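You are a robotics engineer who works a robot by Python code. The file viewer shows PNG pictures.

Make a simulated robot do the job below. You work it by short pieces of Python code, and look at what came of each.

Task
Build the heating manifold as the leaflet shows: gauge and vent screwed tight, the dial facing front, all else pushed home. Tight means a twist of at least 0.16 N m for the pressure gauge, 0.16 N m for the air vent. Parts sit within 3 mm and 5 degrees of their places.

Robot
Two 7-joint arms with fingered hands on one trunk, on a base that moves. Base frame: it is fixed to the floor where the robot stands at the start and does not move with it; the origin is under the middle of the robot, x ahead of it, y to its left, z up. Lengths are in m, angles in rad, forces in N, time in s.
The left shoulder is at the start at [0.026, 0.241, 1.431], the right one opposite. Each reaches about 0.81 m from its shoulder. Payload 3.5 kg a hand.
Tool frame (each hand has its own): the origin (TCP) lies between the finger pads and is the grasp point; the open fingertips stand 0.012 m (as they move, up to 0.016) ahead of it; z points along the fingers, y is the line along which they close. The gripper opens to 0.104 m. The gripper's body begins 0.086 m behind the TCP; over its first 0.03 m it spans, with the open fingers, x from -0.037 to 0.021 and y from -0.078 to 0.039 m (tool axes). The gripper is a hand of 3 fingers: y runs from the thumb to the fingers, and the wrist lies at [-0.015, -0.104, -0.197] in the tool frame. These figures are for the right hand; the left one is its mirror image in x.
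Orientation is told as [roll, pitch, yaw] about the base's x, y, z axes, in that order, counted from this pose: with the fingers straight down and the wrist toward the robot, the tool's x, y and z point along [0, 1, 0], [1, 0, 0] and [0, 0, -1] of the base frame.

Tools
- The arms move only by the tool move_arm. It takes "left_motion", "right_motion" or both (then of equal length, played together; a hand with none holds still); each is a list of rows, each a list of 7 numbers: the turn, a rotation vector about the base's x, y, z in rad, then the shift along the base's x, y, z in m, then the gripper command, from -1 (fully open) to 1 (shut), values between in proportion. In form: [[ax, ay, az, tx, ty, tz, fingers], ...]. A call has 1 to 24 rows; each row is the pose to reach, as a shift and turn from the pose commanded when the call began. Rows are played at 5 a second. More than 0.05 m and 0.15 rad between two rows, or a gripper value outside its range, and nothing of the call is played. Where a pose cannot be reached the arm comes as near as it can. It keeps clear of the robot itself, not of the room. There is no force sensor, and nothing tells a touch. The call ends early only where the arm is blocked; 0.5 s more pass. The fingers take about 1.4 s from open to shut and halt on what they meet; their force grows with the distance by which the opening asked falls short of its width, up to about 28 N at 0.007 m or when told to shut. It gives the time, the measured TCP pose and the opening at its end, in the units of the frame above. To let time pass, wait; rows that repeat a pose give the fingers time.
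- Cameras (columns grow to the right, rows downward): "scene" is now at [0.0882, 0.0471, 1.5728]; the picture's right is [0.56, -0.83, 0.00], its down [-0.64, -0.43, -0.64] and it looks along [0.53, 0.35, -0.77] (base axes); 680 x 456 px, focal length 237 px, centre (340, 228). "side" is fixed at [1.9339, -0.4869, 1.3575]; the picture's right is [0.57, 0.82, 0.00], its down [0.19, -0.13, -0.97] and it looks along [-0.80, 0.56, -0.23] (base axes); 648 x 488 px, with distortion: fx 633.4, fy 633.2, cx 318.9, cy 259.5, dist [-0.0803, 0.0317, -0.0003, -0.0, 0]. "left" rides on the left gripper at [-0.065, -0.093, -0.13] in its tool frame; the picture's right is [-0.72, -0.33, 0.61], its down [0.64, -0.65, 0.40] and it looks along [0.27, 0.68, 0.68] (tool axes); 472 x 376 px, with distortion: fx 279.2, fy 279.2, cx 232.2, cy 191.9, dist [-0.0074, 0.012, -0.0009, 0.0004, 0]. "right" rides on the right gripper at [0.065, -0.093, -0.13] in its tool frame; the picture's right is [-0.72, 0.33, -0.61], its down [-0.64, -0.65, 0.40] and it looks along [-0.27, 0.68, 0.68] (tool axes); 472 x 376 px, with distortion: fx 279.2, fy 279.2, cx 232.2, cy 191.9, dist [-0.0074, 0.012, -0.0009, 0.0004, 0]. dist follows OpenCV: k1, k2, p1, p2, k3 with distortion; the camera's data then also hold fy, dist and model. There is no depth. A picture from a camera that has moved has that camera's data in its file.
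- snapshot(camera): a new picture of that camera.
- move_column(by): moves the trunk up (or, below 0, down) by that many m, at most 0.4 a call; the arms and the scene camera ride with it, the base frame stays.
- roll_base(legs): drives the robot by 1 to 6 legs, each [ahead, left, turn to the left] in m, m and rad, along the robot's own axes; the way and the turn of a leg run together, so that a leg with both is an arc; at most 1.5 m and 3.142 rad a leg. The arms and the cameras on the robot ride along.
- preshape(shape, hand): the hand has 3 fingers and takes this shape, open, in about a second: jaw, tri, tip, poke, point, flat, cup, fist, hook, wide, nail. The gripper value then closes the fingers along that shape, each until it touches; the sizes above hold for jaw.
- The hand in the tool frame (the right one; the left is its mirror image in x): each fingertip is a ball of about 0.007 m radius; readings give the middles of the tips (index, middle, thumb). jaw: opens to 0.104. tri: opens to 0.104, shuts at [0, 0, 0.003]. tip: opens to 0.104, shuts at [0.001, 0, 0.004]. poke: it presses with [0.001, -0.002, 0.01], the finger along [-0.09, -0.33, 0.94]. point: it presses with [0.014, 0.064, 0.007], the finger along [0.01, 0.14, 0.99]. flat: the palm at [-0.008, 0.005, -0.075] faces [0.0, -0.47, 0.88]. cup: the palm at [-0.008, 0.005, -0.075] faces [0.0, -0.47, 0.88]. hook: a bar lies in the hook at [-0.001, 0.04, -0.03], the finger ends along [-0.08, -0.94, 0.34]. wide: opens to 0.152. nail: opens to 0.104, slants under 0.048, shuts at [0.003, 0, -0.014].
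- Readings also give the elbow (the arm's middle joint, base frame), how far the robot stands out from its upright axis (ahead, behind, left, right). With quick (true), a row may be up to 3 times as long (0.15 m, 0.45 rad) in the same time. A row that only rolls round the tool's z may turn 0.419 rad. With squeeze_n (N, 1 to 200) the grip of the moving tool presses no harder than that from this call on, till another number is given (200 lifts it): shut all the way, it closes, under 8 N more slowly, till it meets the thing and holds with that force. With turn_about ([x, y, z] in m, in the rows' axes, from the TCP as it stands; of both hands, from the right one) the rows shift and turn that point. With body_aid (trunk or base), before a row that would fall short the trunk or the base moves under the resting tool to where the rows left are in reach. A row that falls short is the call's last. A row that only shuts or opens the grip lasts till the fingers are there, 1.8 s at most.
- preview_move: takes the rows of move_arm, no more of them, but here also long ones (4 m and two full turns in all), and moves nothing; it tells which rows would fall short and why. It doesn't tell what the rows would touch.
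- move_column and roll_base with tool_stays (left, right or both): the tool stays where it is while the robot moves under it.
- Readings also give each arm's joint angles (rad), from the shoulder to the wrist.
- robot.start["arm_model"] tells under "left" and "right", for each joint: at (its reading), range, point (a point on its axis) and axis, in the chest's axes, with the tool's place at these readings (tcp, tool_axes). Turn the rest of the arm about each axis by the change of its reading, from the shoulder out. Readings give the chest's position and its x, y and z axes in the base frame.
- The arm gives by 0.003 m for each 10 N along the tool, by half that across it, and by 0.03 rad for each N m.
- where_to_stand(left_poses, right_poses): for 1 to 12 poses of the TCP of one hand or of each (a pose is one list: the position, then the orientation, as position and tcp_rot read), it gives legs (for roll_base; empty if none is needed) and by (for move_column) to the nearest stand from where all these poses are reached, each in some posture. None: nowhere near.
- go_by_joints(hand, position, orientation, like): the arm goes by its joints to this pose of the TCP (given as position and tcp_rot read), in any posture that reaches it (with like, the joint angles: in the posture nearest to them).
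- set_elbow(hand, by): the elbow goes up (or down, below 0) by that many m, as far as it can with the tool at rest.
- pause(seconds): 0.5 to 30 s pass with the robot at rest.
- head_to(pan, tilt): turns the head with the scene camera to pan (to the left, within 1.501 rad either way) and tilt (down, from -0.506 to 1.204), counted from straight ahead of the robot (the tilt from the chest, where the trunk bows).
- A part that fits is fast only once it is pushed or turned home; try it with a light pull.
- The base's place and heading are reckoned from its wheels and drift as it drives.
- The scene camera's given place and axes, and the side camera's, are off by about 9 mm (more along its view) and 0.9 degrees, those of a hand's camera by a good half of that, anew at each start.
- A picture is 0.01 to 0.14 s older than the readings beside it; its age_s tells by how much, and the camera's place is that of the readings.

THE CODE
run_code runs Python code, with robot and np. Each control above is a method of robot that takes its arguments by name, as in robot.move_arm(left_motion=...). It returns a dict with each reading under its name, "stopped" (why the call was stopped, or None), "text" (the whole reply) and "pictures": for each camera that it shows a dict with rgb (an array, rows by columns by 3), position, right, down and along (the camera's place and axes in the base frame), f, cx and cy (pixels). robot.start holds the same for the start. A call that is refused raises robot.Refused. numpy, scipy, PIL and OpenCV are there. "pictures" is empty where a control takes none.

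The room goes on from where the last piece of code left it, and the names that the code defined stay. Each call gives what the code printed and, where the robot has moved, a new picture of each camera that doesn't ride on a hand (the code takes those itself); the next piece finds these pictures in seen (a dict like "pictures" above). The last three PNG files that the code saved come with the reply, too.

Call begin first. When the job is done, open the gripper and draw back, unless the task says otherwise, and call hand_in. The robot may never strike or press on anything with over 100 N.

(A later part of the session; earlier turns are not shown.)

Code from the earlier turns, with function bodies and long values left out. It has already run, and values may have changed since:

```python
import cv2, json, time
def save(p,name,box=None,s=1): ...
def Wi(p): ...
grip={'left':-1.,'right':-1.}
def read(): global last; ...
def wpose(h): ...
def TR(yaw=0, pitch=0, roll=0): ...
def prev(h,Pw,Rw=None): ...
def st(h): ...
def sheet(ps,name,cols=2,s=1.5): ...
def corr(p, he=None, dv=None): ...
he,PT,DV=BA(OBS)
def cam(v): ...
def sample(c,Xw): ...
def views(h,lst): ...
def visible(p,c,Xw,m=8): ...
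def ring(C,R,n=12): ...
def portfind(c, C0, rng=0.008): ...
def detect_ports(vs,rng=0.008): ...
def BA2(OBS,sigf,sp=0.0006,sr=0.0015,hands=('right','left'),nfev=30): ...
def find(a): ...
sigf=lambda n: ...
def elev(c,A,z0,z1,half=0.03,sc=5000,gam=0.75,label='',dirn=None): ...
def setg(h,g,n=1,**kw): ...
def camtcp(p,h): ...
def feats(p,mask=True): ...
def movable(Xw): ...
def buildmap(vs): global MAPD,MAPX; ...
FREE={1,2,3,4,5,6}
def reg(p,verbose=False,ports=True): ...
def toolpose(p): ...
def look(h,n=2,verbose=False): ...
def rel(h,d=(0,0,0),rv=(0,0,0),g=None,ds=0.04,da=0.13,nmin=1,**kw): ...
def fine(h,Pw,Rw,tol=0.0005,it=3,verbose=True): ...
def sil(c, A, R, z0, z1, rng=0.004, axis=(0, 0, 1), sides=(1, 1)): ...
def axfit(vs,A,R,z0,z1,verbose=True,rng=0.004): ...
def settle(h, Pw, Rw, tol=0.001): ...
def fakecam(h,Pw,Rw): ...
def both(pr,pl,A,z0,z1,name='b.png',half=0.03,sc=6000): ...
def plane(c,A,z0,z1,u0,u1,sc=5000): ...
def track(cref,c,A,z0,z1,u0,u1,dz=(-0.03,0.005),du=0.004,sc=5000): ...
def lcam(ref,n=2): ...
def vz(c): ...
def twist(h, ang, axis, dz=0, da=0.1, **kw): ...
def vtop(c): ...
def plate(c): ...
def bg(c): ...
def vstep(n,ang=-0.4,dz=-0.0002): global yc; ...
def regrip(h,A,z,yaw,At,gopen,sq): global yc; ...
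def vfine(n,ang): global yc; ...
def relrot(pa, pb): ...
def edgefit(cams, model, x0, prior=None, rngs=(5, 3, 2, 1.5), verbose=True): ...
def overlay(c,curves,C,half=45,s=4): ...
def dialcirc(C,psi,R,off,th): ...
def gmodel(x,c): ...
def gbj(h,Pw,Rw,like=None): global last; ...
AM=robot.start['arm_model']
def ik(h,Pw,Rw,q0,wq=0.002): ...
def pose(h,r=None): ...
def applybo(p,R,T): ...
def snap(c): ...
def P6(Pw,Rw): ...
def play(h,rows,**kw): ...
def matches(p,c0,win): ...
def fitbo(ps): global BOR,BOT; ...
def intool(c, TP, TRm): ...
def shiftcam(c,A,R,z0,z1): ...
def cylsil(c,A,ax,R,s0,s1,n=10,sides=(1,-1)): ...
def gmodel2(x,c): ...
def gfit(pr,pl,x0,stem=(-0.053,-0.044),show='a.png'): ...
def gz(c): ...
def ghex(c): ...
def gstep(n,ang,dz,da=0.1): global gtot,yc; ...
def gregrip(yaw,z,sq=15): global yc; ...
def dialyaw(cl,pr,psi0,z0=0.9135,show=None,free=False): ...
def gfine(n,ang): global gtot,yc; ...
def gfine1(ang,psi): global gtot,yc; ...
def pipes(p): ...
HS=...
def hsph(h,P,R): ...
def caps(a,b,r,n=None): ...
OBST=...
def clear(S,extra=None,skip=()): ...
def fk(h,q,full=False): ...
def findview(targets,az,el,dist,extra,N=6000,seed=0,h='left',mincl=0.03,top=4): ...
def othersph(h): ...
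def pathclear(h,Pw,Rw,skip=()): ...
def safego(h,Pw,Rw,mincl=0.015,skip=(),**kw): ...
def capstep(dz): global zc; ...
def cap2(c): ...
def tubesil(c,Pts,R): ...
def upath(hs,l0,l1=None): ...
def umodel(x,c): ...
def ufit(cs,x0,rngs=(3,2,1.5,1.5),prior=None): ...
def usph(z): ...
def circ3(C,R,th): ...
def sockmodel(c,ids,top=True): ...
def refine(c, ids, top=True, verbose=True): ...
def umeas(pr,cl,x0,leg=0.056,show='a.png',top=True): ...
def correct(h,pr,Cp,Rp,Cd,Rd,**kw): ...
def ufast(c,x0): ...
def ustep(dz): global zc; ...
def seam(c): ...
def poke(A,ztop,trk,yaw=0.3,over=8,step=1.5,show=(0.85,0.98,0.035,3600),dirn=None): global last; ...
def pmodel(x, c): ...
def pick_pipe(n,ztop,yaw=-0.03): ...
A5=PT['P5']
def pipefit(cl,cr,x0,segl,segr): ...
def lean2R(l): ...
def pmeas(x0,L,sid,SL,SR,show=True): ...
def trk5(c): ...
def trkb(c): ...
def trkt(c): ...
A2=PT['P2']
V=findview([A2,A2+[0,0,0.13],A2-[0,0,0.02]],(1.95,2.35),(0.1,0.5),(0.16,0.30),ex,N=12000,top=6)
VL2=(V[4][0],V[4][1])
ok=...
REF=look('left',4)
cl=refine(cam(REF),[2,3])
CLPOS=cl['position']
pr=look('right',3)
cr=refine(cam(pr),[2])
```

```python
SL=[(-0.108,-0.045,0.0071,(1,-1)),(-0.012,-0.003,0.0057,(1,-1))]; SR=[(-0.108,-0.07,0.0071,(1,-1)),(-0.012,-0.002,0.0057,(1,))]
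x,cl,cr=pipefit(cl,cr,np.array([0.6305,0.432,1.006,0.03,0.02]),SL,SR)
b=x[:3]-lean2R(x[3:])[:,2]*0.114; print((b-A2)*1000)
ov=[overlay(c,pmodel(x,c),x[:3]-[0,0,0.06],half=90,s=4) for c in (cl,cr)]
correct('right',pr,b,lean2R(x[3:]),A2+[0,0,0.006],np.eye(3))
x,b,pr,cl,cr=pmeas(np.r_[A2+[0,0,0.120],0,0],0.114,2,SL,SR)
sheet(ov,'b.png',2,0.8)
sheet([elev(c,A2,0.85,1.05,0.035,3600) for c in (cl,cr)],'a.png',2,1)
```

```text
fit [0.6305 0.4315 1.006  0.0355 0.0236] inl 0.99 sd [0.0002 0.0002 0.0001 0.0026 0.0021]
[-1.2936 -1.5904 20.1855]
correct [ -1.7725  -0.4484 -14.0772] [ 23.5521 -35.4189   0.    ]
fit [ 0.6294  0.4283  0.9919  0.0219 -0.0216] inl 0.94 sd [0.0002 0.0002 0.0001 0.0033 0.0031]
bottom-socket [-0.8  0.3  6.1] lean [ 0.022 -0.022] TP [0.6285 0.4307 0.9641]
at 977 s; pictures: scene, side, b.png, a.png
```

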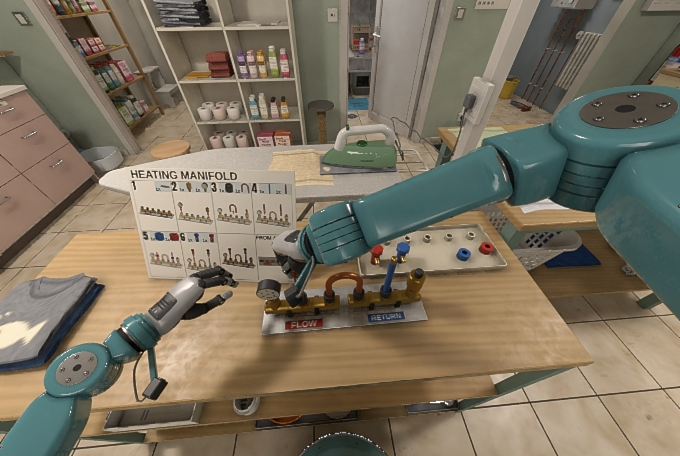

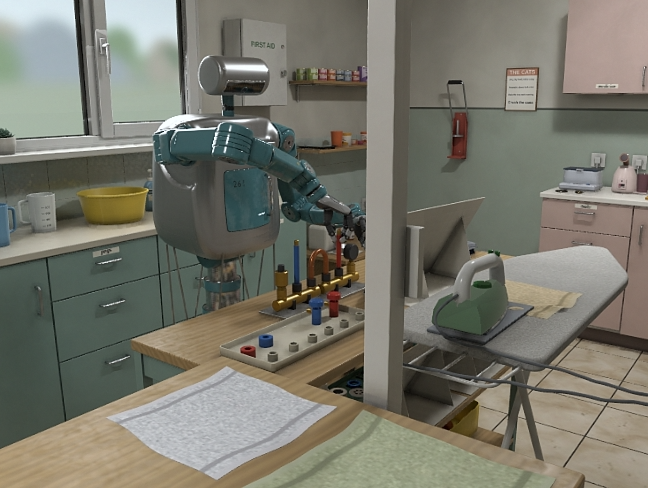

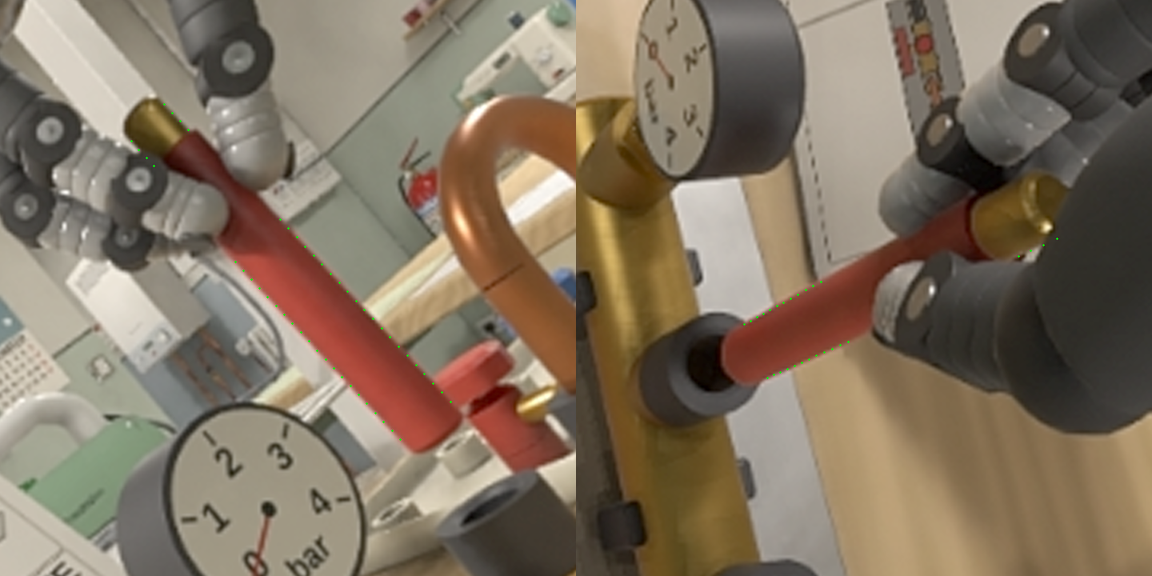

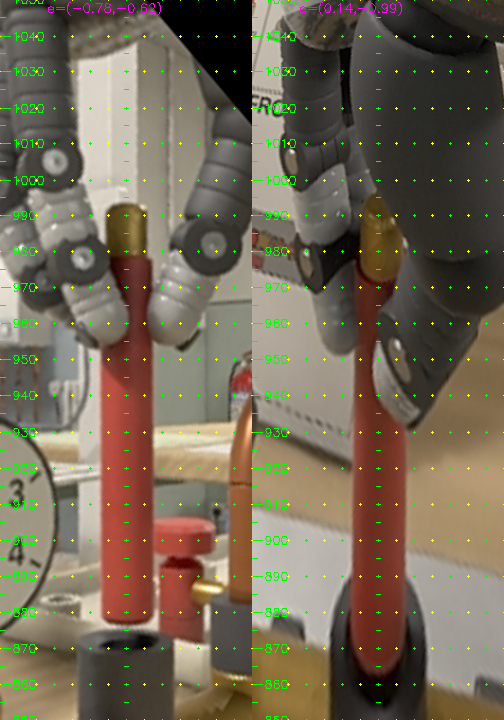

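```python
SR=[(-0.108,-0.06,0.0071,(1,-1)),(-0.012,-0.004,0.0057,(-1,))]
x,b,pr,cl,cr=pmeas(np.r_[A2+[0,0,0.120],0,0],0.114,2,SL,SR)
SR2=[(-0.108,-0.06,0.0071,(1,-1))]
x_,_,_=pipefit(cl,cr,x,SL,SR2)
sheet([overlay(c,pmodel(x,c),x[:3]-[0,0,0.06],half=90,s=4) for c in (cl,cr)],'a.png',2,0.9)
```

```text
fit [ 0.6279  0.4303  0.9919 -0.0012  0.0126] inl 0.93 sd [0.0002 0.0001 0.0001 0.0023 0.002 ]
bottom-socket [ 0.3 -1.5  6. ] lean [-0.001  0.013] TP [0.6285 0.4308 0.9642]
fit [0.6281 0.4301 0.9919 0.0015 0.0098] inl 0.93 sd [0.0004 0.0005 0.0001 0.0056 0.0067]
at 977 s; pictures: scene, side, a.png
```

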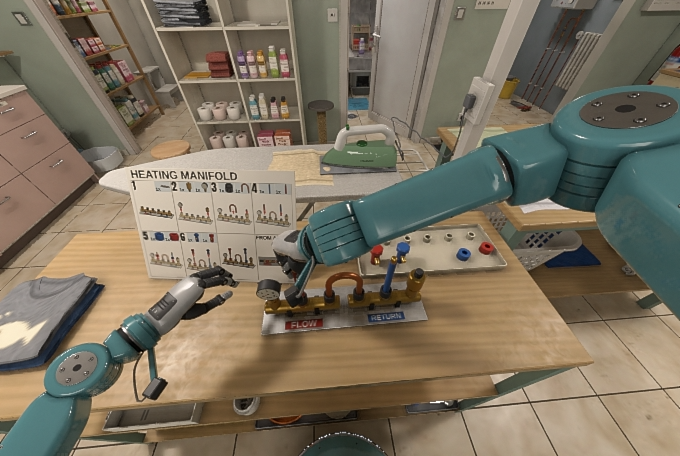

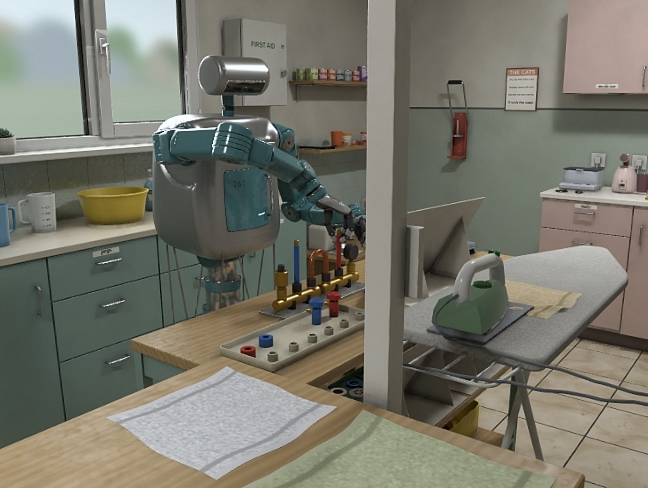

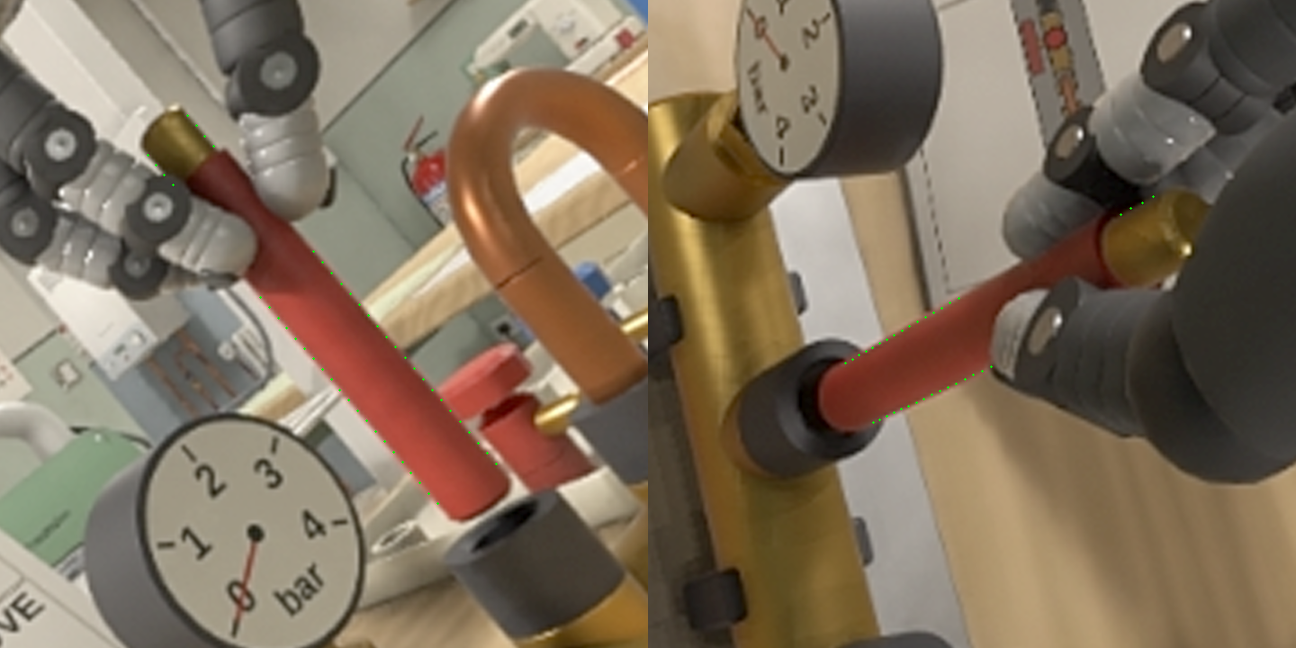

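```python
c0=cl; zt0=0.9919
def trk2(c): return track(c0,c,A2,zt0-0.020,zt0+0.002,-0.005,0.005,dz=(-0.045,0.005))
log=[]; rel('right',[0,0.0006,-0.003]); zc=-3
for k,d in enumerate([4,4,4,4,4,2,2,2,2,2,2]):
    rel('right',[0,0,-d/1000]); zc-=d; read(); c=lcam(REF,2); c['position']=CLPOS; p=look('right',1); t_=trk2(c)
    print(zc,'hand',((p['TP']-pr['TP'])*1000).round(1),'pipe',t_); log.append(elev(c,A2,0.85,1.02,0.03,3600))
    if t_[1]-zc>(4.5 if zc<-24 else 2.5): break
sheet(log[:2]+log[-3:],'a.png',5,1)
```

```text
-7 hand [-1.2  1.  -5.9] pipe [ 0.2  -5.8   0.98]
-11 hand [ -1.1   1.  -10.2] pipe [  0.2  -10.     0.98]
-15 hand [ -1.1   1.1 -14.4] pipe [  0.2  -14.2    0.97]
-19 hand [ -1.1   1.1 -18.2] pipe [  0.   -18.4    0.96]
-23 hand [ -1.1   1.1 -22.2] pipe [  0.   -22.6    0.96]
-25 hand [ -1.    0.2 -23.7] pipe [  0.6  -24.     0.96]
-27 hand [ -0.4   0.2 -26.7] pipe [  0.  -26.8   0.9]
-29 hand [ -0.4   0.3 -27.8] pipe [  0.   -27.8    0.92]
-31 hand [ -0.3   0.6 -28. ] pipe [ -0.4  -27.8    0.91]
-33 hand [ -0.2   1.1 -28. ] pipe [ -1.   -27.8    0.89]
at 988 s; pictures: scene, side, a.png
```

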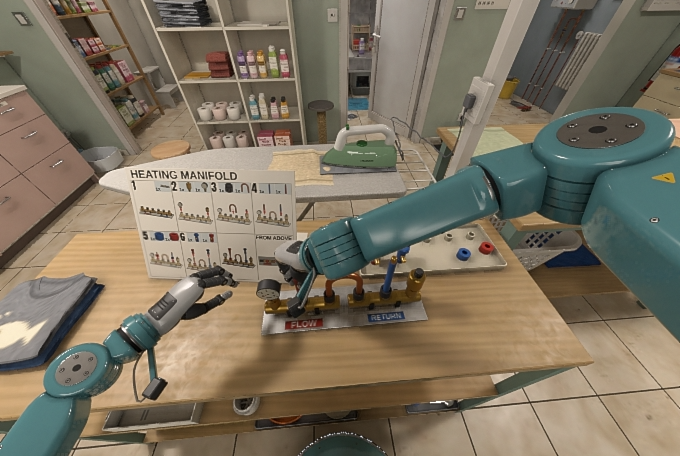

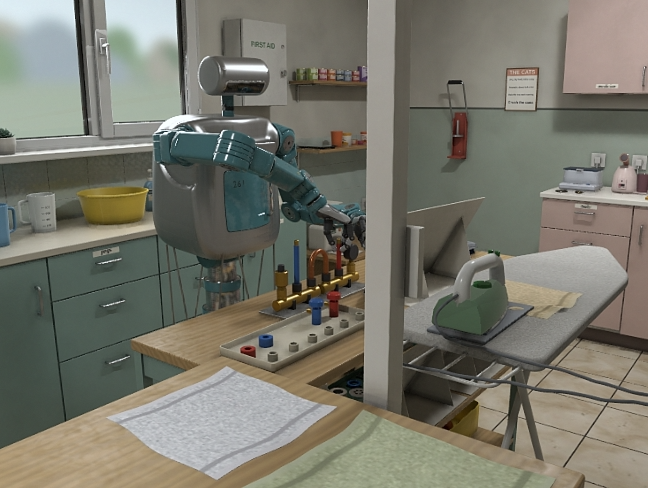

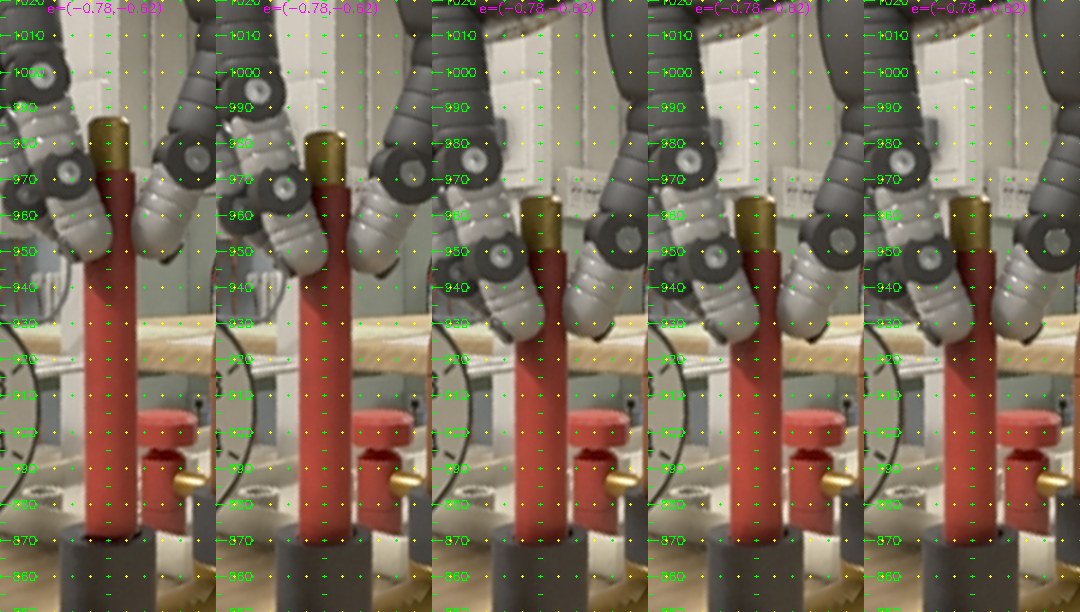

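```python
for d in [4.5,1.5,1.5]:
    rel('right',[0,0,d/1000]); zc+=d; read(); c=lcam(REF,2); c['position']=CLPOS; p=look('right',1); t_=trk2(c)
    print(zc,'hand',((p['TP']-pr['TP'])*1000).round(1),'pipe',t_)
rel('right',[0,0,-0.0025]); zc-=2.5; read(); c=lcam(REF,2); c['position']=CLPOS; print(zc,trk2(c))
```

```text
-28.5 hand [ -0.4   0.8 -27.8] pipe [ -0.2  -27.8    0.92]
-27.0 hand [ -0.6   0.5 -27.5] pipe [  0.2  -27.8    0.92]
-25.5 hand [ -0.4   0.6 -27.3] pipe [  0.   -27.8    0.92]
-28.0 [  0.2  -27.6    0.93]
at 992 s; pictures: scene, side
```

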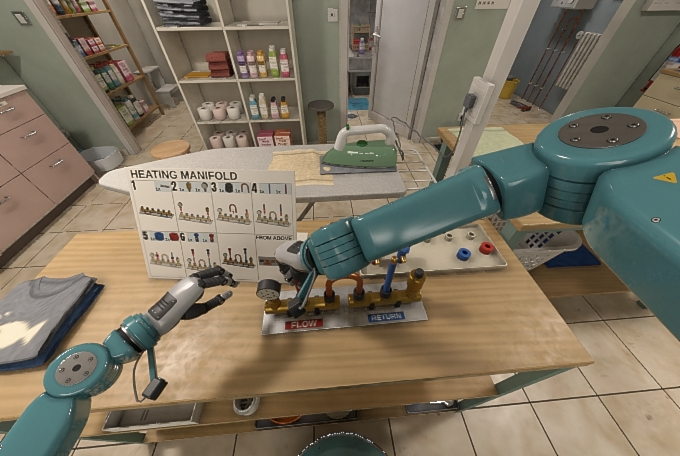

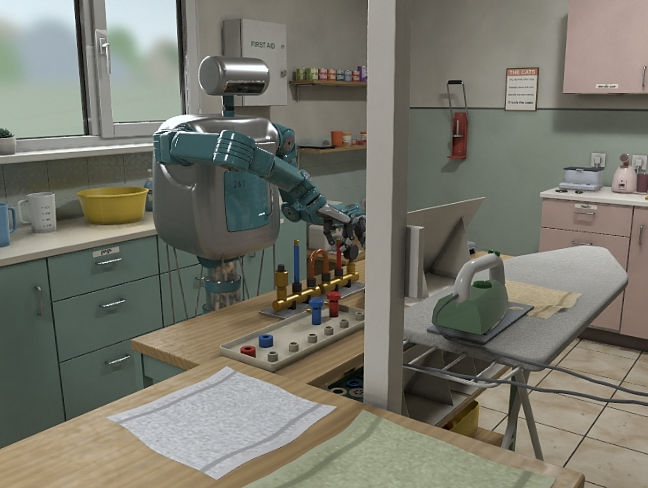

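```python
setg('right',1,n=2,squeeze_n=26)
for d in [-3,-2,-1.5,-1.5]:
    rel('right',[0,0,d/1000]); zc+=d; read(); c=lcam(REF,2); c['position']=CLPOS; p=look('right',1); t_=trk2(c)
    print(zc,'hand',((p['TP']-pr['TP'])*1000).round(1),'pipe',t_)
    if abs(t_[0])>1.8: break
hz=(p['TP'][2]-pr['TP'][2])*1000
rel('right',[0,0,(hz-zc+0.5)/1000]); zc=hz+0.5
setg('right',1,squeeze_n=15)
for d in [1.3,1.3]:
    rel('right',[0,0,d/1000]); zc+=d; read(); c=lcam(REF,2); c['position']=CLPOS; p=look('right',1); t_=trk2(c)
    print(round(zc,1),'hand',((p['TP']-pr['TP'])*1000).round(1),'pipe',t_)
rel('right',[0,0,-0.0026]); setg('right',0.25); rel('right',[0,0,0.075],ds=0.015); read()
c=lcam(REF,3); c['position']=CLPOS; print(trk2(c)); FREE.discard(2); p=look('right',3)
OBST['rp']=caps(np.r_[A2[:2],0.872],np.r_[A2[:2],0.964],0.008)
sheet([elev(q,A2,0.85,1.02,0.035,3600) for q in (c,cam(p))],'a.png',2,1)
```

```text
-31.0 hand [ -4.   -0.7 -29.3] pipe [ -1.   -27.8    0.61]
-33.0 hand [ -4.   -0.7 -29.4] pipe [  4.  -32.    0.6]
-27.6 hand [ -2.9  -3.3 -28.7] pipe [ -1.  -28.    0.7]
-26.3 hand [ -2.9  -3.2 -28.7] pipe [ -1.2  -28.     0.69]
[ -1.   -24.     0.41]
at 1001 s; pictures: scene, side, a.png
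```

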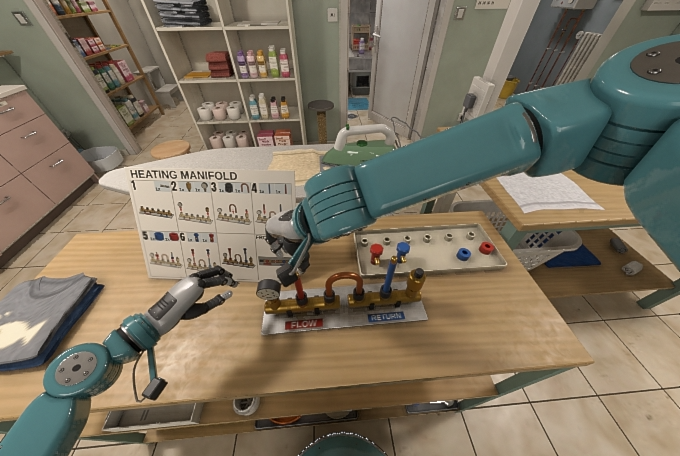

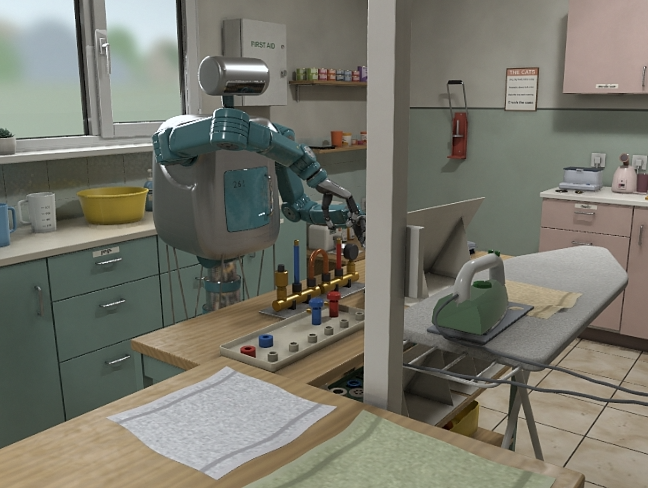

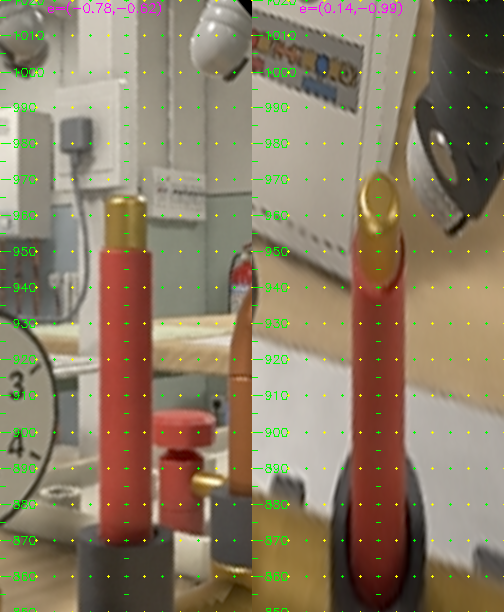

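```python
c1=lcam(REF,3)
def trkr(c): return track(c1,c,A2,0.942,0.959,-0.009,0.009,dz=(-0.012,0.005))
log=poke(np.r_[A2[0]-0.0008,A2[1]-0.0003],0.9645,trkr,yaw=0.6,over=7,show=(0.90,1.03,0.03,4000))
sheet(log[:1]+log[-4:],'a.png',5,1)
```

```text
err mm [-0.3594  1.0526  1.0536] mrad [-0.4869  3.1967  1.8639]
  now [ 0.4483  0.1138 -0.1822] [ 4.5609  2.3128 -2.9511]
-1.5 hand -0.8 [-0.4  0.9] part [0. 0. 1.]
-3.0 hand -2.9 [-0.5  0.9] part [0. 0. 1.]
-4.5 hand -3.6 [-1.4  0.9] part [-0.2  0.   1. ]
-6.0 hand -3.7 [-1.8  0.8] part [-0.4  0.   1. ]
-7.5 hand -3.6 [-1.4  1.3] part [-0.4  0.   1. ]
-9.0 hand -4.0 [-1.3  1.4] part [-0.6 -0.2  1. ]
-10.5 hand -3.7 [-1.7  1.4] part [-0.8  -0.2   0.99]
-12.0 hand -3.7 [-1.1  1.5] part [-1.   -0.4   0.99]
after [0. 0. 1.]
at 1017 s; pictures: scene, side, a.png
```

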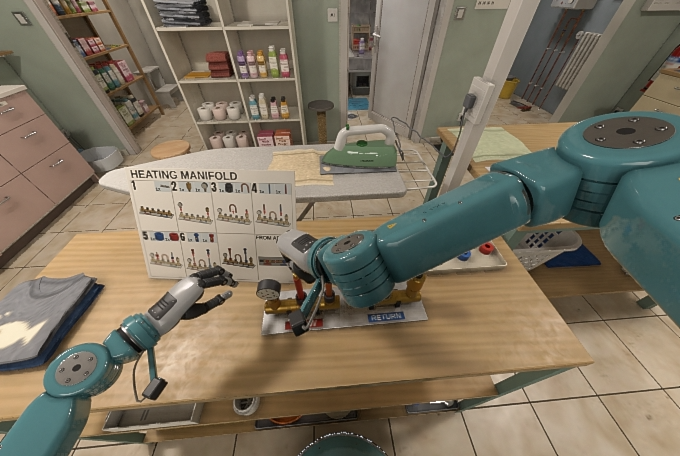

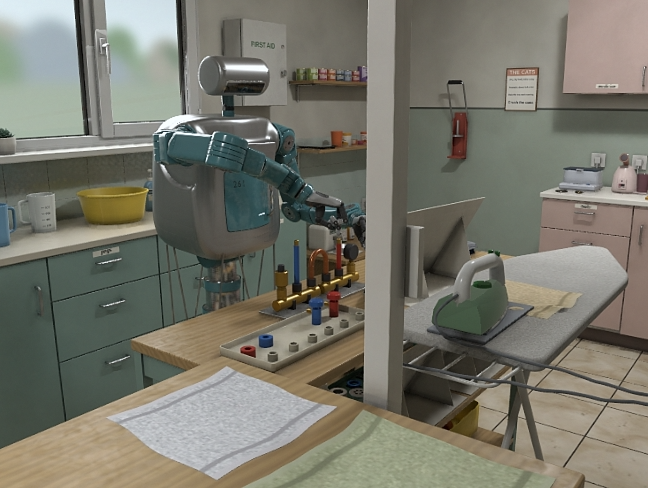

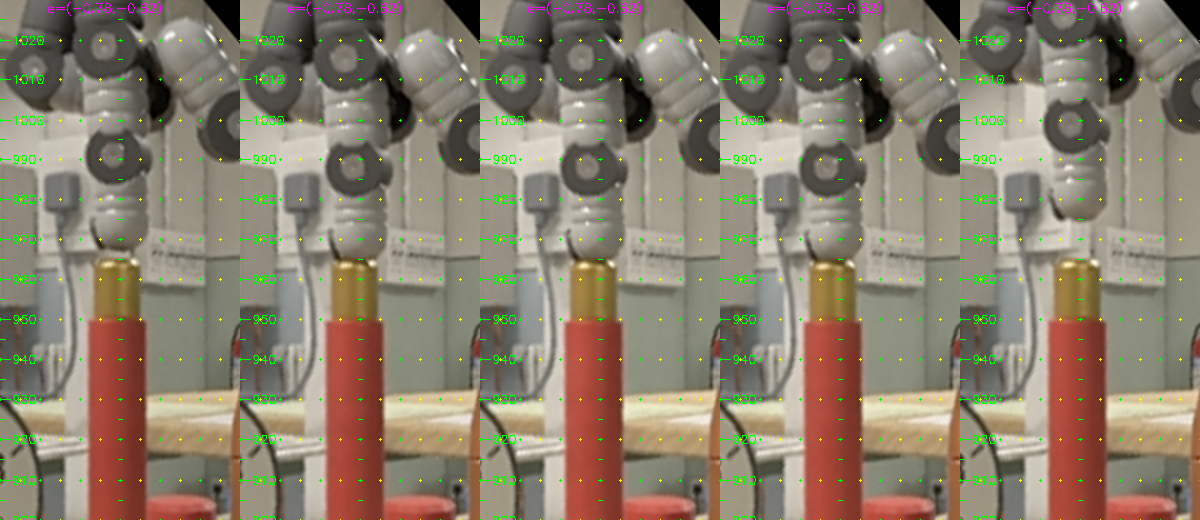

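```python
rel('right',[0,0,0.05],ds=0.02); read()
print(safego('right',[0.66,0.33,1.03],TR(0.67)))
print(safego('left',[0.60,0.58,1.0],TR(-0.9,0.72,0.05)), safego('left',[0.574,0.52,1.02],TR(-1.2,0.68,0.15)))
read(); REF=look('left',3); print(Wi(REF['position'])); sheet([REF['rgb']],'a.png',1,1.6)
```

```text
True
True True
[0.4387 0.6276 1.0551]
at 1022 s; pictures: scene, side, a.png
```

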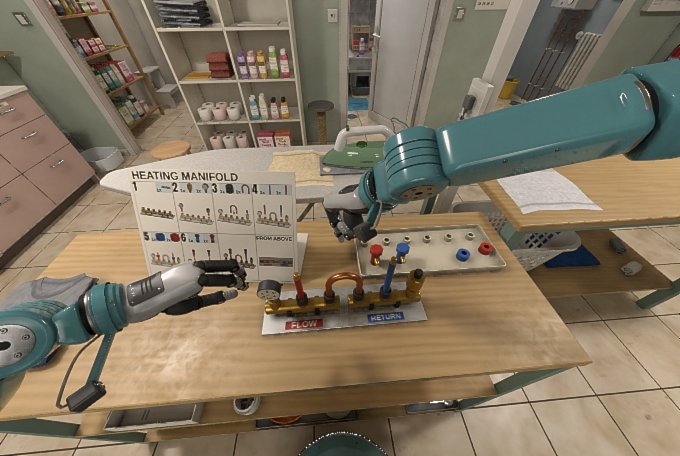

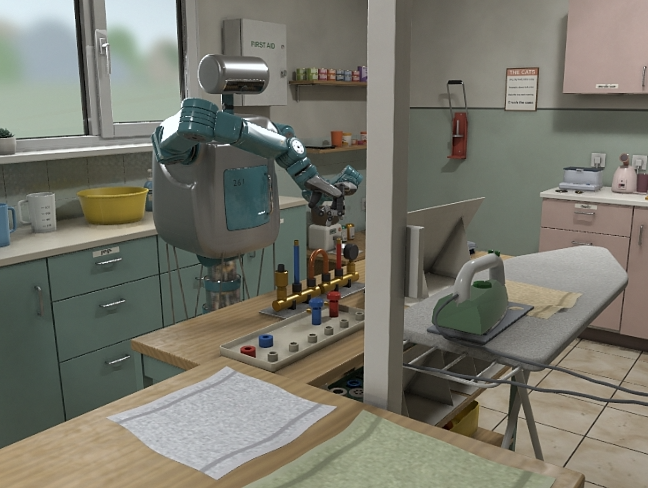

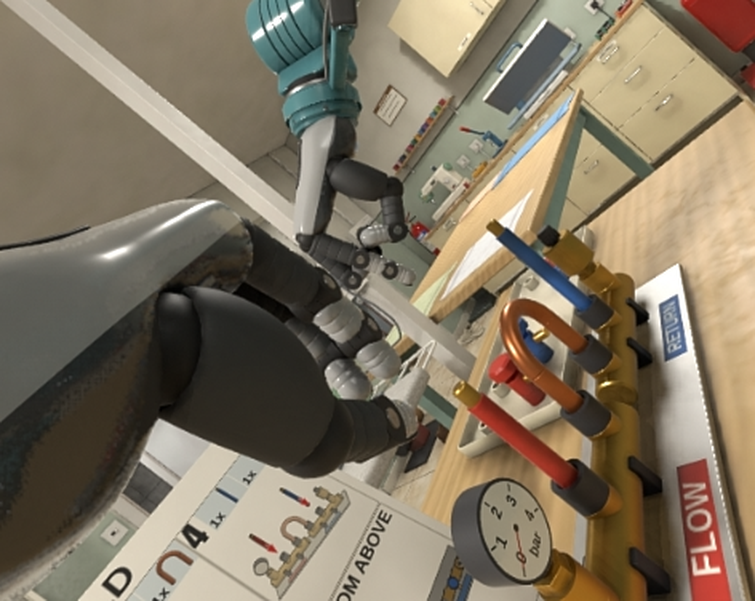

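```python
def handview(axis,label):
    P,R=wpose('right'); c=lcam(REF,2); sc=3000
    U,Vv=np.meshgrid((np.arange(510)+.5)/sc-0.085,(np.arange(510)+.5)/sc-0.145)
    X=P+U[...,None]*R[:,axis]+Vv[...,None]*R[:,2]
    im=(255*(np.clip(sample(c,X),0,255)/255)**0.75).astype(np.uint8).copy()
    for u in np.arange(-0.08,0.081,0.01):
        for v in np.arange(-0.14,0.021,0.01):
            cv2.circle(im,(int((u+0.085)*sc),int((v+0.145)*sc)),2 if abs(u)<1e-6 or abs(v)<1e-6 else 1,(0,255,0),-1)
    for v in np.arange(-0.14,0.021,0.02): cv2.putText(im,f'{v*1000:.0f}',(0,int((v+0.145)*sc)+4),0,0.4,(255,0,255),1)
    for u in np.arange(-0.08,0.081,0.02): cv2.putText(im,f'{u*1000:.0f}',(int((u+0.085)*sc)-10,505),0,0.4,(255,0,255),1)
    cv2.putText(im,label,(200,14),0,0.5,(255,0,255),1); return im
Ph=np.array([0.60,0.33,1.03]); d=Wi(REF['position'])-Ph; y0=np.arctan2(-d[0],d[1]); print(y0,np.linalg.norm(d))
ims={}
print(safego('right',Ph,TR(y0)))
for sh in ('tri','tip'):
    last=robot.preshape(shape=sh,hand='right'); grip['right']=-1; setg('right',0.35); read(); print(sh,last['right_grip_width'],last['right_fingertips']); ims[sh,1]=handview(1,sh+' y')
print(safego('right',Ph,TR(y0+np.pi/2)))
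read(); ims['tip',0]=handview(0,'tip x')
last=robot.preshape(shape='tri',hand='right'); grip['right']=-1; setg('right',0.35); read(); ims['tri',0]=handview(0,'tri x')
sheet([ims['tri',1],ims['tri',0],ims['tip',1],ims['tip',0]],'a.png',2,1); print(HS)
```

```text
0.49681274486613525 0.3394176337426554
True
tri 0.0332 [[0.0091, 0.0242, 0.0043], [-0.0092, 0.0256, 0.0045], [-0.0005, -0.0249, 0.0031]]
tip 0.0358 [[0.0003, 0.0234, 0.0039], [-0.0091, -0.0039, -0.0467], [-0.0004, -0.0251, 0.0024]]
True
[[ 0.     0.     0.     0.02 ]
 [ 0.     0.03  -0.02   0.022]
 [ 0.     0.035 -0.05   0.022]
 [-0.005  0.02  -0.088  0.028]
 [ 0.003 -0.025 -0.02   0.014]
 [ 0.005 -0.035 -0.045  0.016]
 [ 0.008 -0.03  -0.075  0.018]
 [-0.008 -0.015 -0.108  0.03 ]
 [-0.013 -0.05  -0.13   0.036]
 [-0.015 -0.075 -0.16   0.042]
 [-0.015 -0.104 -0.197  0.055]
 [ 0.065 -0.093 -0.13   0.028]
 [ 0.03  -0.09  -0.15   0.02 ]]
at 1037 s; pictures: scene, side, a.png
```

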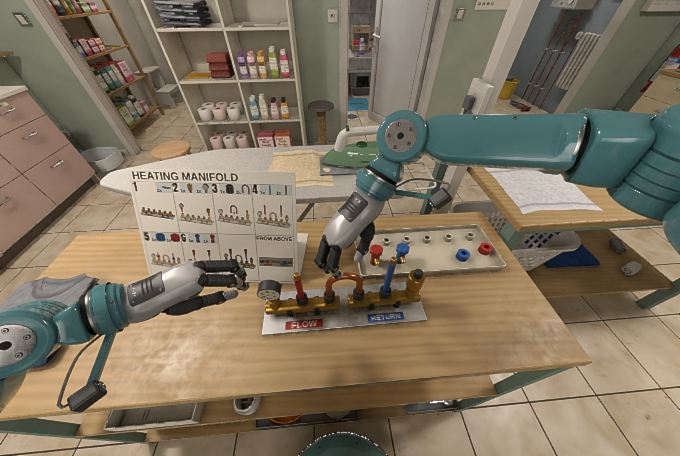

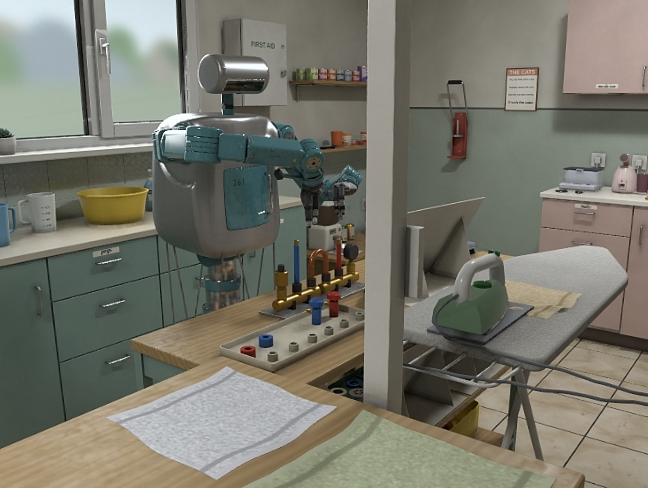

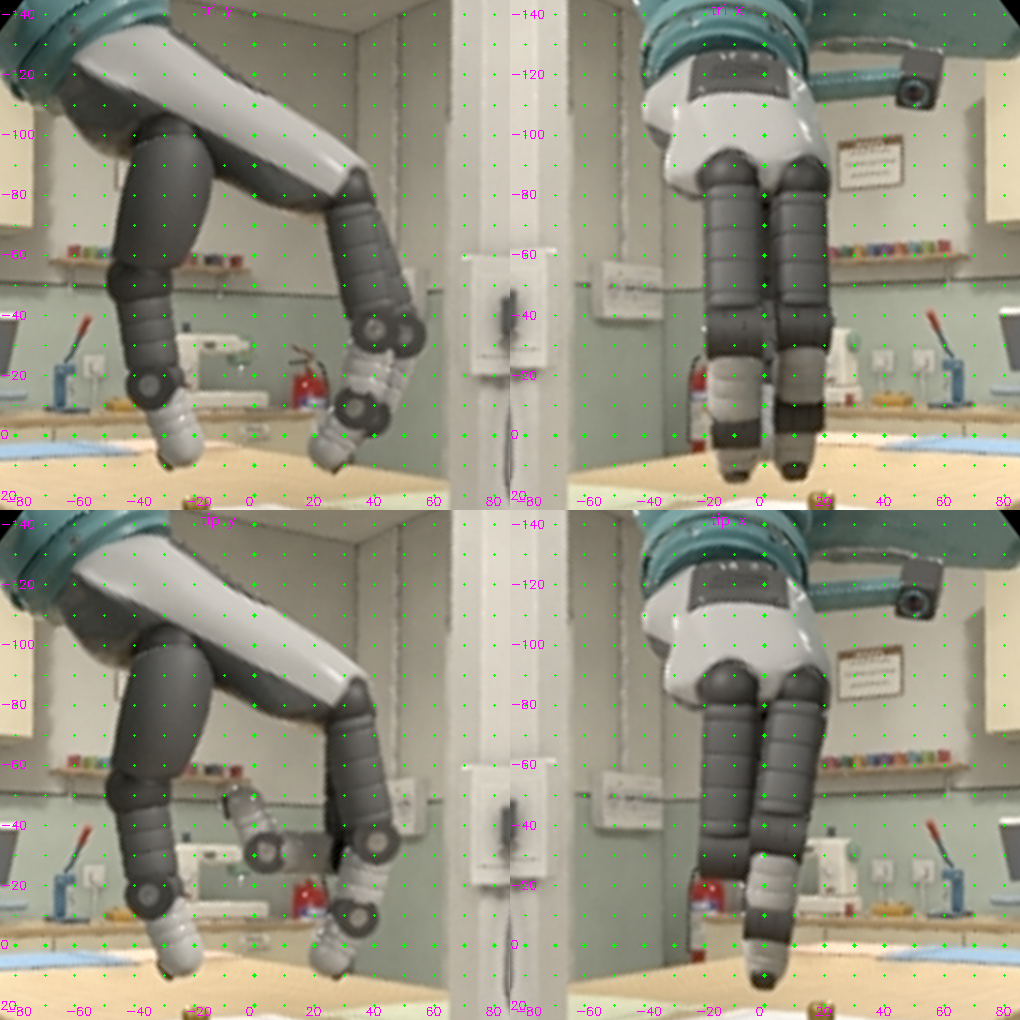

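```python
def chain(pts,n=5):
    pts=np.array(pts,float); return np.concatenate([a+(b-a)*np.linspace(0,1,n)[:,None] for a,b in zip(pts[:-1],pts[1:])])
def hmodel(shape,dy=0.0):
    th=chain([[0.006,-0.027,-0.095,0.015],[0.006,-0.030-dy*0.2,-0.075,0.016],[0.004,-0.038-dy*0.5,-0.05,0.0105],[0.002,-0.035-dy*0.85,-0.017,0.0095],[0,-0.025-dy,0.003,0.008]])
    if shape=='tri':
        ix=chain([[0.012,0.031,-0.081,0.0095],[0.011,0.040+dy*0.5,-0.035,0.0095],[0.0105,0.034+dy*0.85,-0.009,0.0085],[0.009,0.0242+dy,0.004,0.007]])
        md=chain([[-0.011,0.032,-0.085,0.0095],[-0.010,0.049+dy*0.5,-0.034,0.0095],[-0.0095,0.039+dy*0.85,-0.007,0.0085],[-0.009,0.0256+dy,0.0045,0.007]])
    else:
        ix=chain([[0.012,0.031,-0.081,0.0095],[0.006,0.041+dy*0.5,-0.035,0.0095],[0.002,0.035+dy*0.85,-0.009,0.0085],[0.0003,0.0234+dy,0.004,0.007]])
        md=chain([[-0.011,0.032,-0.085,0.0095],[-0.010,0.035,-0.031,0.0095],[-0.0095,0.004,-0.031,0.0085],[-0.009,-0.004,-0.047,0.007]])
    pm=np.concatenate([chain([[x*a,0.024,-0.086,0.011],[x*a,0.0,-0.096,0.016],[x*b,-0.03,-0.112,0.018],[x*b-0.004,-0.052,-0.118,0.018]],3) for x,a,b in ((0.006,1,1),(-0.005,1,1),(-0.018,1,1.25))])
    rest=np.array([[-0.015,-0.075,-0.15,0.04],[-0.015,-0.104,-0.197,0.055],[0.065,-0.098,-0.135,0.02],[0.035,-0.095,-0.135,0.012]])
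    return np.concatenate([th,ix,md,pm,rest])
def sdcyl(X,A,R,z0,z1):
    a=np.linalg.norm(X[:,:2]-np.array(A[:2]),axis=1)-R; b=np.maximum(z0-X[:,2],X[:,2]-z1)
    return np.hypot(np.maximum(a,0),np.maximum(b,0))+np.minimum(np.maximum(a,b),0)
A1=PT['P1'];A3=PT['P3'];A4=PT['P4'];A6=PT['P6']
Uc=(A3+A4)/2; Ue=(A3-A4)/np.linalg.norm(A3-A4)
Upts=np.array([np.r_[(Uc+0.035*np.cos(a)*Ue)[:2],0.908+0.035*np.sin(a)] for a in np.linspace(0,np.pi,24)])
EXTRA={}
def sdf(X):
    D={}
    D['vent']=np.minimum(sdcyl(X,A6,0.017,0.8,0.93),sdcyl(X,A6,0.008,0.8,0.941))
    D['U']=np.min([np.linalg.norm(X[:,None]-Upts[None],axis=-1).min(1)-0.0075,sdcyl(X,A3,0.0075,0.8,0.908),sdcyl(X,A4,0.0075,0.8,0.908),sdcyl(X,A3,0.0135,0.8,0.872),sdcyl(X,A4,0.0135,0.8,0.872)],0)
    L=X-np.r_[A1[:2],0.912]; D['gauge']=np.minimum(sdcyl(np.c_[L[:,1],L[:,2],L[:,0]],[0,0],0.0255,-0.014,0.014),sdcyl(X,A1,0.015,0.8,0.89))
    D['rp']=sdcyl(X,A2,0.0071,0.8,0.9645);D['bp']=sdcyl(X,A5,0.0071,0.8,0.9945)
    D['table']=X[:,2]-0.805
    o=np.array([0.725,0.45,0.80]);e1=np.array([0.15,0.99,0]);e2=np.array([0.55,-0.08,0.83]);L=X-o
    D['leaf']=np.linalg.norm(L-np.outer(np.clip(L@e1,0,0.44),e1)-np.outer(np.clip(L@e2,0,0.31),e2),axis=1)-0.01
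    for k,f in EXTRA.items(): D[k]=f(X)
    return D
def hclear(S,P,R,skip=()):
    D=sdf(P+S[:,:3]@R.T); m={k:(v-S[:,3]).min() for k,v in D.items() if k not in skip}; k=min(m,key=m.get); return m[k],k
for nm,A in (('blue',A5),('red',A2)):
  for sh in ('tri','tip'):
    S=hmodel(sh,0.004)
    for ph in (0.5,0.6,0.7,0.85,-0.6,-0.7,-0.85):
        out=[]
        for yaw in np.arange(-1.8,2.5,0.1):
            R=TR(yaw,0,ph); r=min(hclear(S,np.r_[A[:2],z]-R@[0,0,0.0035],R) for z in (0.868,0.885,0.9,0.92))
            out.append((r[0],yaw,r[1]))
        g=[o for o in out if o[0]>0.004]
        print(nm,sh,ph,' '.join(f'{o[1]:.1f}:{o[0]*1000:.0f}{o[2][0]}' for o in g))
```

```text
blue tri 0.5 
blue tri 0.6 
blue tri 0.7 
blue tri 0.85 -1.8:5v
blue tri -0.6 
blue tri -0.7 
blue tri -0.85 
blue tip 0.5 -1.8:5v 1.7:5U 2.0:4U 2.1:4U
blue tip 0.6 -1.8:6v 1.7:5U
blue tip 0.7 -1.8:7v 1.7:6U
blue tip 0.85 -1.8:6U -1.7:5v 1.6:5v 1.7:5U 1.8:5U
blue tip -0.6 
blue tip -0.7 
blue tip -0.85 -1.5:4b -1.4:4b 1.4:4U 1.5:4b
red tri 0.5 
red tri 0.6 
red tri 0.7 
red tri 0.85 
red tri -0.6 
red tri -0.7 
red tri -0.85 
red tip 0.5 -1.1:4g
red tip 0.6 
red tip 0.7 
red tip 0.85 
red tip -0.6 
red tip -0.7 
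red tip -0.85
at 1037 s; pictures: none, as the robot has not moved
```

```python
def lowest(S,A,R,m=0.005):
    zl=None
    for z in np.arange(0.99,0.8705,-0.004):
        c_,k=hclear(S,np.r_[A[:2],z]-R@[0,0,0.0035],R)
        if c_<m: return zl,k
        zl=z
    return zl,'ok'
for nm,A in (('blue',A5),('red',A2)):
    S=hmodel('tri',0.003)
    for ph in (0,0.35,0.4,0.45,0.55,-0.55):
        print(nm,'tri',ph,' '.join(f'{yaw:.1f}:{(lambda r:(round(r[0]*1000) if r[0] else 0,r[1][0]))(lowest(S,A,TR(yaw,0,ph)))}' for yaw in (-0.9,-0.6,-0.3,0,0.3,0.6,1.2,1.5,1.8)))
for nm,A in (('blue',A5),('red',A2)):
    S=hmodel('tip',0.003)
    for ph in (1.0,1.2,1.4,-1.0,-1.2,-1.4):
        out=[]
        for yaw in np.arange(-2.0,2.3,0.1):
            R=TR(yaw,0,ph); r=min(hclear(S,np.r_[A[:2],z]-R@[0,0,0.0035],R) for z in (0.871,0.885))
            out.append((r[0],yaw,r[1]))
        print(nm,'tip',ph,' '.join(f'{o[1]:.1f}:{o[0]*1000:.0f}{o[2][0]}' for o in out if o[0]>0.004))
```

```text
blue tri 0 -0.9:(918, 'b') -0.6:(918, 'b') -0.3:(918, 'b') 0.0:(918, 'b') 0.3:(918, 'b') 0.6:(918, 'b') 1.2:(918, 'b') 1.5:(922, 'v') 1.8:(918, 'b')
blue tri 0.35 -0.9:(930, 'v') -0.6:(898, 'v') -0.3:(878, 'v') 0.0:(874, 'o') 0.3:(874, 'o') 0.6:(874, 'o') 1.2:(922, 'v') 1.5:(922, 'v') 1.8:(914, 'U')
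blue tri 0.4 -0.9:(930, 'v') -0.6:(902, 'v') -0.3:(882, 'v') 0.0:(878, 'v') 0.3:(874, 'o') 0.6:(878, 'v') 1.2:(922, 'v') 1.5:(922, 'v') 1.8:(914, 'U')
blue tri 0.45 -0.9:(934, 'v') -0.6:(902, 'v') -0.3:(886, 'v') 0.0:(882, 'v') 0.3:(878, 'v') 0.6:(886, 'v') 1.2:(922, 'v') 1.5:(922, 'v') 1.8:(914, 'U')
blue tri 0.55 -0.9:(934, 'v') -0.6:(910, 'v') -0.3:(894, 'v') 0.0:(890, 'v') 0.3:(886, 'v') 0.6:(894, 'v') 1.2:(926, 'v') 1.5:(926, 'v') 1.8:(918, 'U')
blue tri -0.55 -0.9:(898, 'U') -0.6:(894, 'U') -0.3:(882, 'U') 0.0:(874, 'o') 0.3:(882, 'U') 0.6:(898, 'U') 1.2:(902, 'U') 1.5:(918, 'v') 1.8:(926, 'v')
red tri 0 -0.9:(906, 'g') -0.6:(890, 'r') -0.3:(890, 'r') 0.0:(890, 'r') 0.3:(890, 'r') 0.6:(898, 'g') 1.2:(930, 'g') 1.5:(934, 'g') 1.8:(934, 'g')
red tri 0.35 -0.9:(898, 'U') -0.6:(874, 'o') -0.3:(874, 'o') 0.0:(874, 'o') 0.3:(874, 'o') 0.6:(874, 'o') 1.2:(926, 'g') 1.5:(938, 'g') 1.8:(938, 'g')
red tri 0.4 -0.9:(906, 'U') -0.6:(874, 'o') -0.3:(874, 'o') 0.0:(874, 'o') 0.3:(874, 'o') 0.6:(874, 'o') 1.2:(926, 'g') 1.5:(938, 'g') 1.8:(942, 'g')
red tri 0.45 -0.9:(910, 'U') -0.6:(882, 'U') -0.3:(878, 'U') 0.0:(878, 'U') 0.3:(878, 'U') 0.6:(878, 'U') 1.2:(922, 'g') 1.5:(938, 'g') 1.8:(942, 'g')
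red tri 0.55 -0.9:(918, 'U') -0.6:(894, 'U') -0.3:(890, 'U') 0.0:(890, 'U') 0.3:(886, 'U') 0.6:(886, 'U') 1.2:(922, 'g') 1.5:(942, 'g') 1.8:(942, 'g')
red tri -0.55 -0.9:(926, 'g') -0.6:(914, 'g') -0.3:(898, 'g') 0.0:(882, 'g') 0.3:(906, 'g') 0.6:(930, 'g') 1.2:(938, 'g') 1.5:(938, 'g') 1.8:(930, 'g')
blue tip 1.0 -1.9:7U -1.8:8U -1.7:6v 1.6:7v 1.7:7U 1.8:6U
blue tip 1.2 -1.9:4U -1.8:6U -1.7:7v -1.6:4v 1.5:5v 1.6:7U 1.7:6U 1.8:5U
blue tip 1.4 -1.8:4U -1.7:7U -1.6:5v 1.5:5v 1.6:7U 1.7:5U
blue tip -1.0 -1.5:7v -1.4:6U -1.3:4U 1.4:5U 1.5:7U 1.6:5v
blue tip -1.2 -1.6:4v -1.5:7v -1.4:5U 1.4:5U 1.5:7U 1.6:5v
blue tip -1.4 -1.6:4v -1.5:5t -1.4:5U 1.4:5U 1.5:5t 1.6:5t
red tip 1.0 -1.3:5U 1.2:6U
red tip 1.2 -1.4:5U -1.3:5U 1.3:5g
red tip 1.4 -1.5:5g -1.4:5U 1.4:4g
red tip -1.0 1.8:5U
red tip -1.2 1.7:5g
red tip -1.4 1.6:5g 1.7:5t
at 1037 s; pictures: none, as the robot has not moved
```

```python
S=hmodel('tri',0.003)
for nm,A in (('blue',A5),('red',A2)):
    for ph in (0.34,0.37,0.40):
        print(nm,ph,[(yaw,)+(lambda r:(round(r[0]*1000,1),r[1]))(min(hclear(S,np.r_[A[:2],z]-TR(yaw,0,ph)@[0,0,0.0035],TR(yaw,0,ph)) for z in np.arange(0.87,1.0,0.005))) for yaw in (0,0.15,0.3,0.45)])
q0=np.array(last['right_joint angles']); PH=0.37
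print(safego('right',[0.66,0.28,1.07],TR(0.6)))
print(safego('right',[0.74,0.0,1.04],TR(0.0,0,PH)))
read(); q0=np.array(last['right_joint angles'])
for nm,P_,yaws in (('bc',np.r_[PT['bc'][:2],0.821],(-0.5,-0.2,0.1)),('rc',np.r_[PT['rc'][:2],0.821],(-0.7,-0.4,-0.1)),('P5',np.r_[A5[:2],0.874],(0.25,)),('P5up',np.r_[A5[:2],1.03],(0.25,)),('P2',np.r_[A2[:2],0.874],(0.1,0.3)),('P2up',np.r_[A2[:2],1.0],(0.1,0.3))):
    for yaw in yaws:
        q,e=ik('right',P_,TR(yaw,0,PH),q0); print(nm,yaw,round(e,4),q.round(2),prev('right',P_,TR(yaw,0,PH))[:90])
print(np.array(AM['right']['range']).round(2).tolist())
```

```text
blue 0.34 [(0, np.float64(2.1), 'vent'), (0.15, np.float64(3.3), 'vent'), (0.3, np.float64(4.4), 'bp'), (0.45, np.float64(4.4), 'bp')]
blue 0.37 [(0, np.float64(-0.2), 'vent'), (0.15, np.float64(1.0), 'vent'), (0.3, np.float64(4.8), 'vent'), (0.45, np.float64(5.8), 'vent')]
blue 0.4 [(0, np.float64(-2.3), 'vent'), (0.15, np.float64(-1.2), 'vent'), (0.3, np.float64(3.0), 'vent'), (0.45, np.float64(4.1), 'vent')]
red 0.34 [(0, np.float64(4.5), 'rp'), (0.15, np.float64(4.5), 'rp'), (0.3, np.float64(4.5), 'rp'), (0.45, np.float64(4.5), 'rp')]
red 0.37 [(0, np.float64(7.3), 'rp'), (0.15, np.float64(7.3), 'rp'), (0.3, np.float64(7.3), 'rp'), (0.45, np.float64(7.3), 'rp')]
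red 0.4 [(0, np.float64(6.1), 'U'), (0.15, np.float64(6.1), 'U'), (0.3, np.float64(6.0), 'U'), (0.45, np.float64(4.9), 'U')]
True
True
bc -0.5 0.0002 [ 1.08  1.05 -1.57  1.32  0.72 -0.39  1.49] every row is in reach
right fingertips at the last pose, as now bent (base frame): [[0.743
bc -0.2 0.0001 [ 1.27  1.01 -1.87  1.14  2.05 -0.19  0.08] every row is in reach
right fingertips at the last pose, as now bent (base frame): [[0.74,
bc 0.1 0.0001 [ 1.1   0.92 -1.53  0.84  2.41 -0.58 -0.66] every row is in reach
right fingertips at the last pose, as now bent (base frame): [[0.736
rc -0.7 0.0002 [ 1.16  1.02 -1.68  1.08  0.9  -0.34  1.48] every row is in reach
right fingertips at the last pose, as now bent (base frame): [[0.784
rc -0.4 0.0001 [ 1.17  0.97 -1.72  0.86  2.21 -0.28 -0.03] every row is in reach
right fingertips at the last pose, as now bent (base frame): [[0.783
rc -0.1 0.0008 [ 1.09  0.74 -1.41  0.3   2.51 -0.76 -0.8 ] every row is in reach
right fingertips at the last pose, as now bent (base frame): [[0.78,
P5 0.25 0.0001 [ 1.17  0.98 -1.66  1.99  0.62 -0.61  1.28] every row is in reach
right fingertips at the last pose, as now bent (base frame): [[0.529
P5up 0.25 0.0001 [ 1.81  1.07 -1.89  2.22  1.07 -0.75  1.24] every row is in reach
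right fingertips at the last pose, as now bent (base frame): [[0.529
P2 0.1 0.0001 [ 1.18  0.34 -1.69  1.81  0.37 -1.07  1.79] every row is in reach
right fingertips at the last pose, as now bent (base frame): [[0.468
P2 0.3 0.0001 [ 1.19  0.38 -1.67  1.77  0.49 -0.89  1.52] every row is in reach
right fingertips at the last pose, as now bent (base frame): [[0.464
P2up 0.1 0.0001 [ 1.57  0.36 -1.71  2.01  0.71 -1.18  1.87] every row is in reach
right fingertips at the last pose, as now bent (base frame): [[0.468
P2up 0.3 0.0001 [ 1.58  0.41 -1.71  1.97  0.8  -0.99  1.62] every row is in reach
right fingertips at the last pose, as now bent (base frame): [[0.464
[[-1.15, 2.97], [-0.4, 2.57], [-2.57, 2.57], [0.03, 2.51], [-2.86, 2.86], [-2.01, 2.01], [-3.0, 3.0]]
at 1042 s; pictures: scene, side
```

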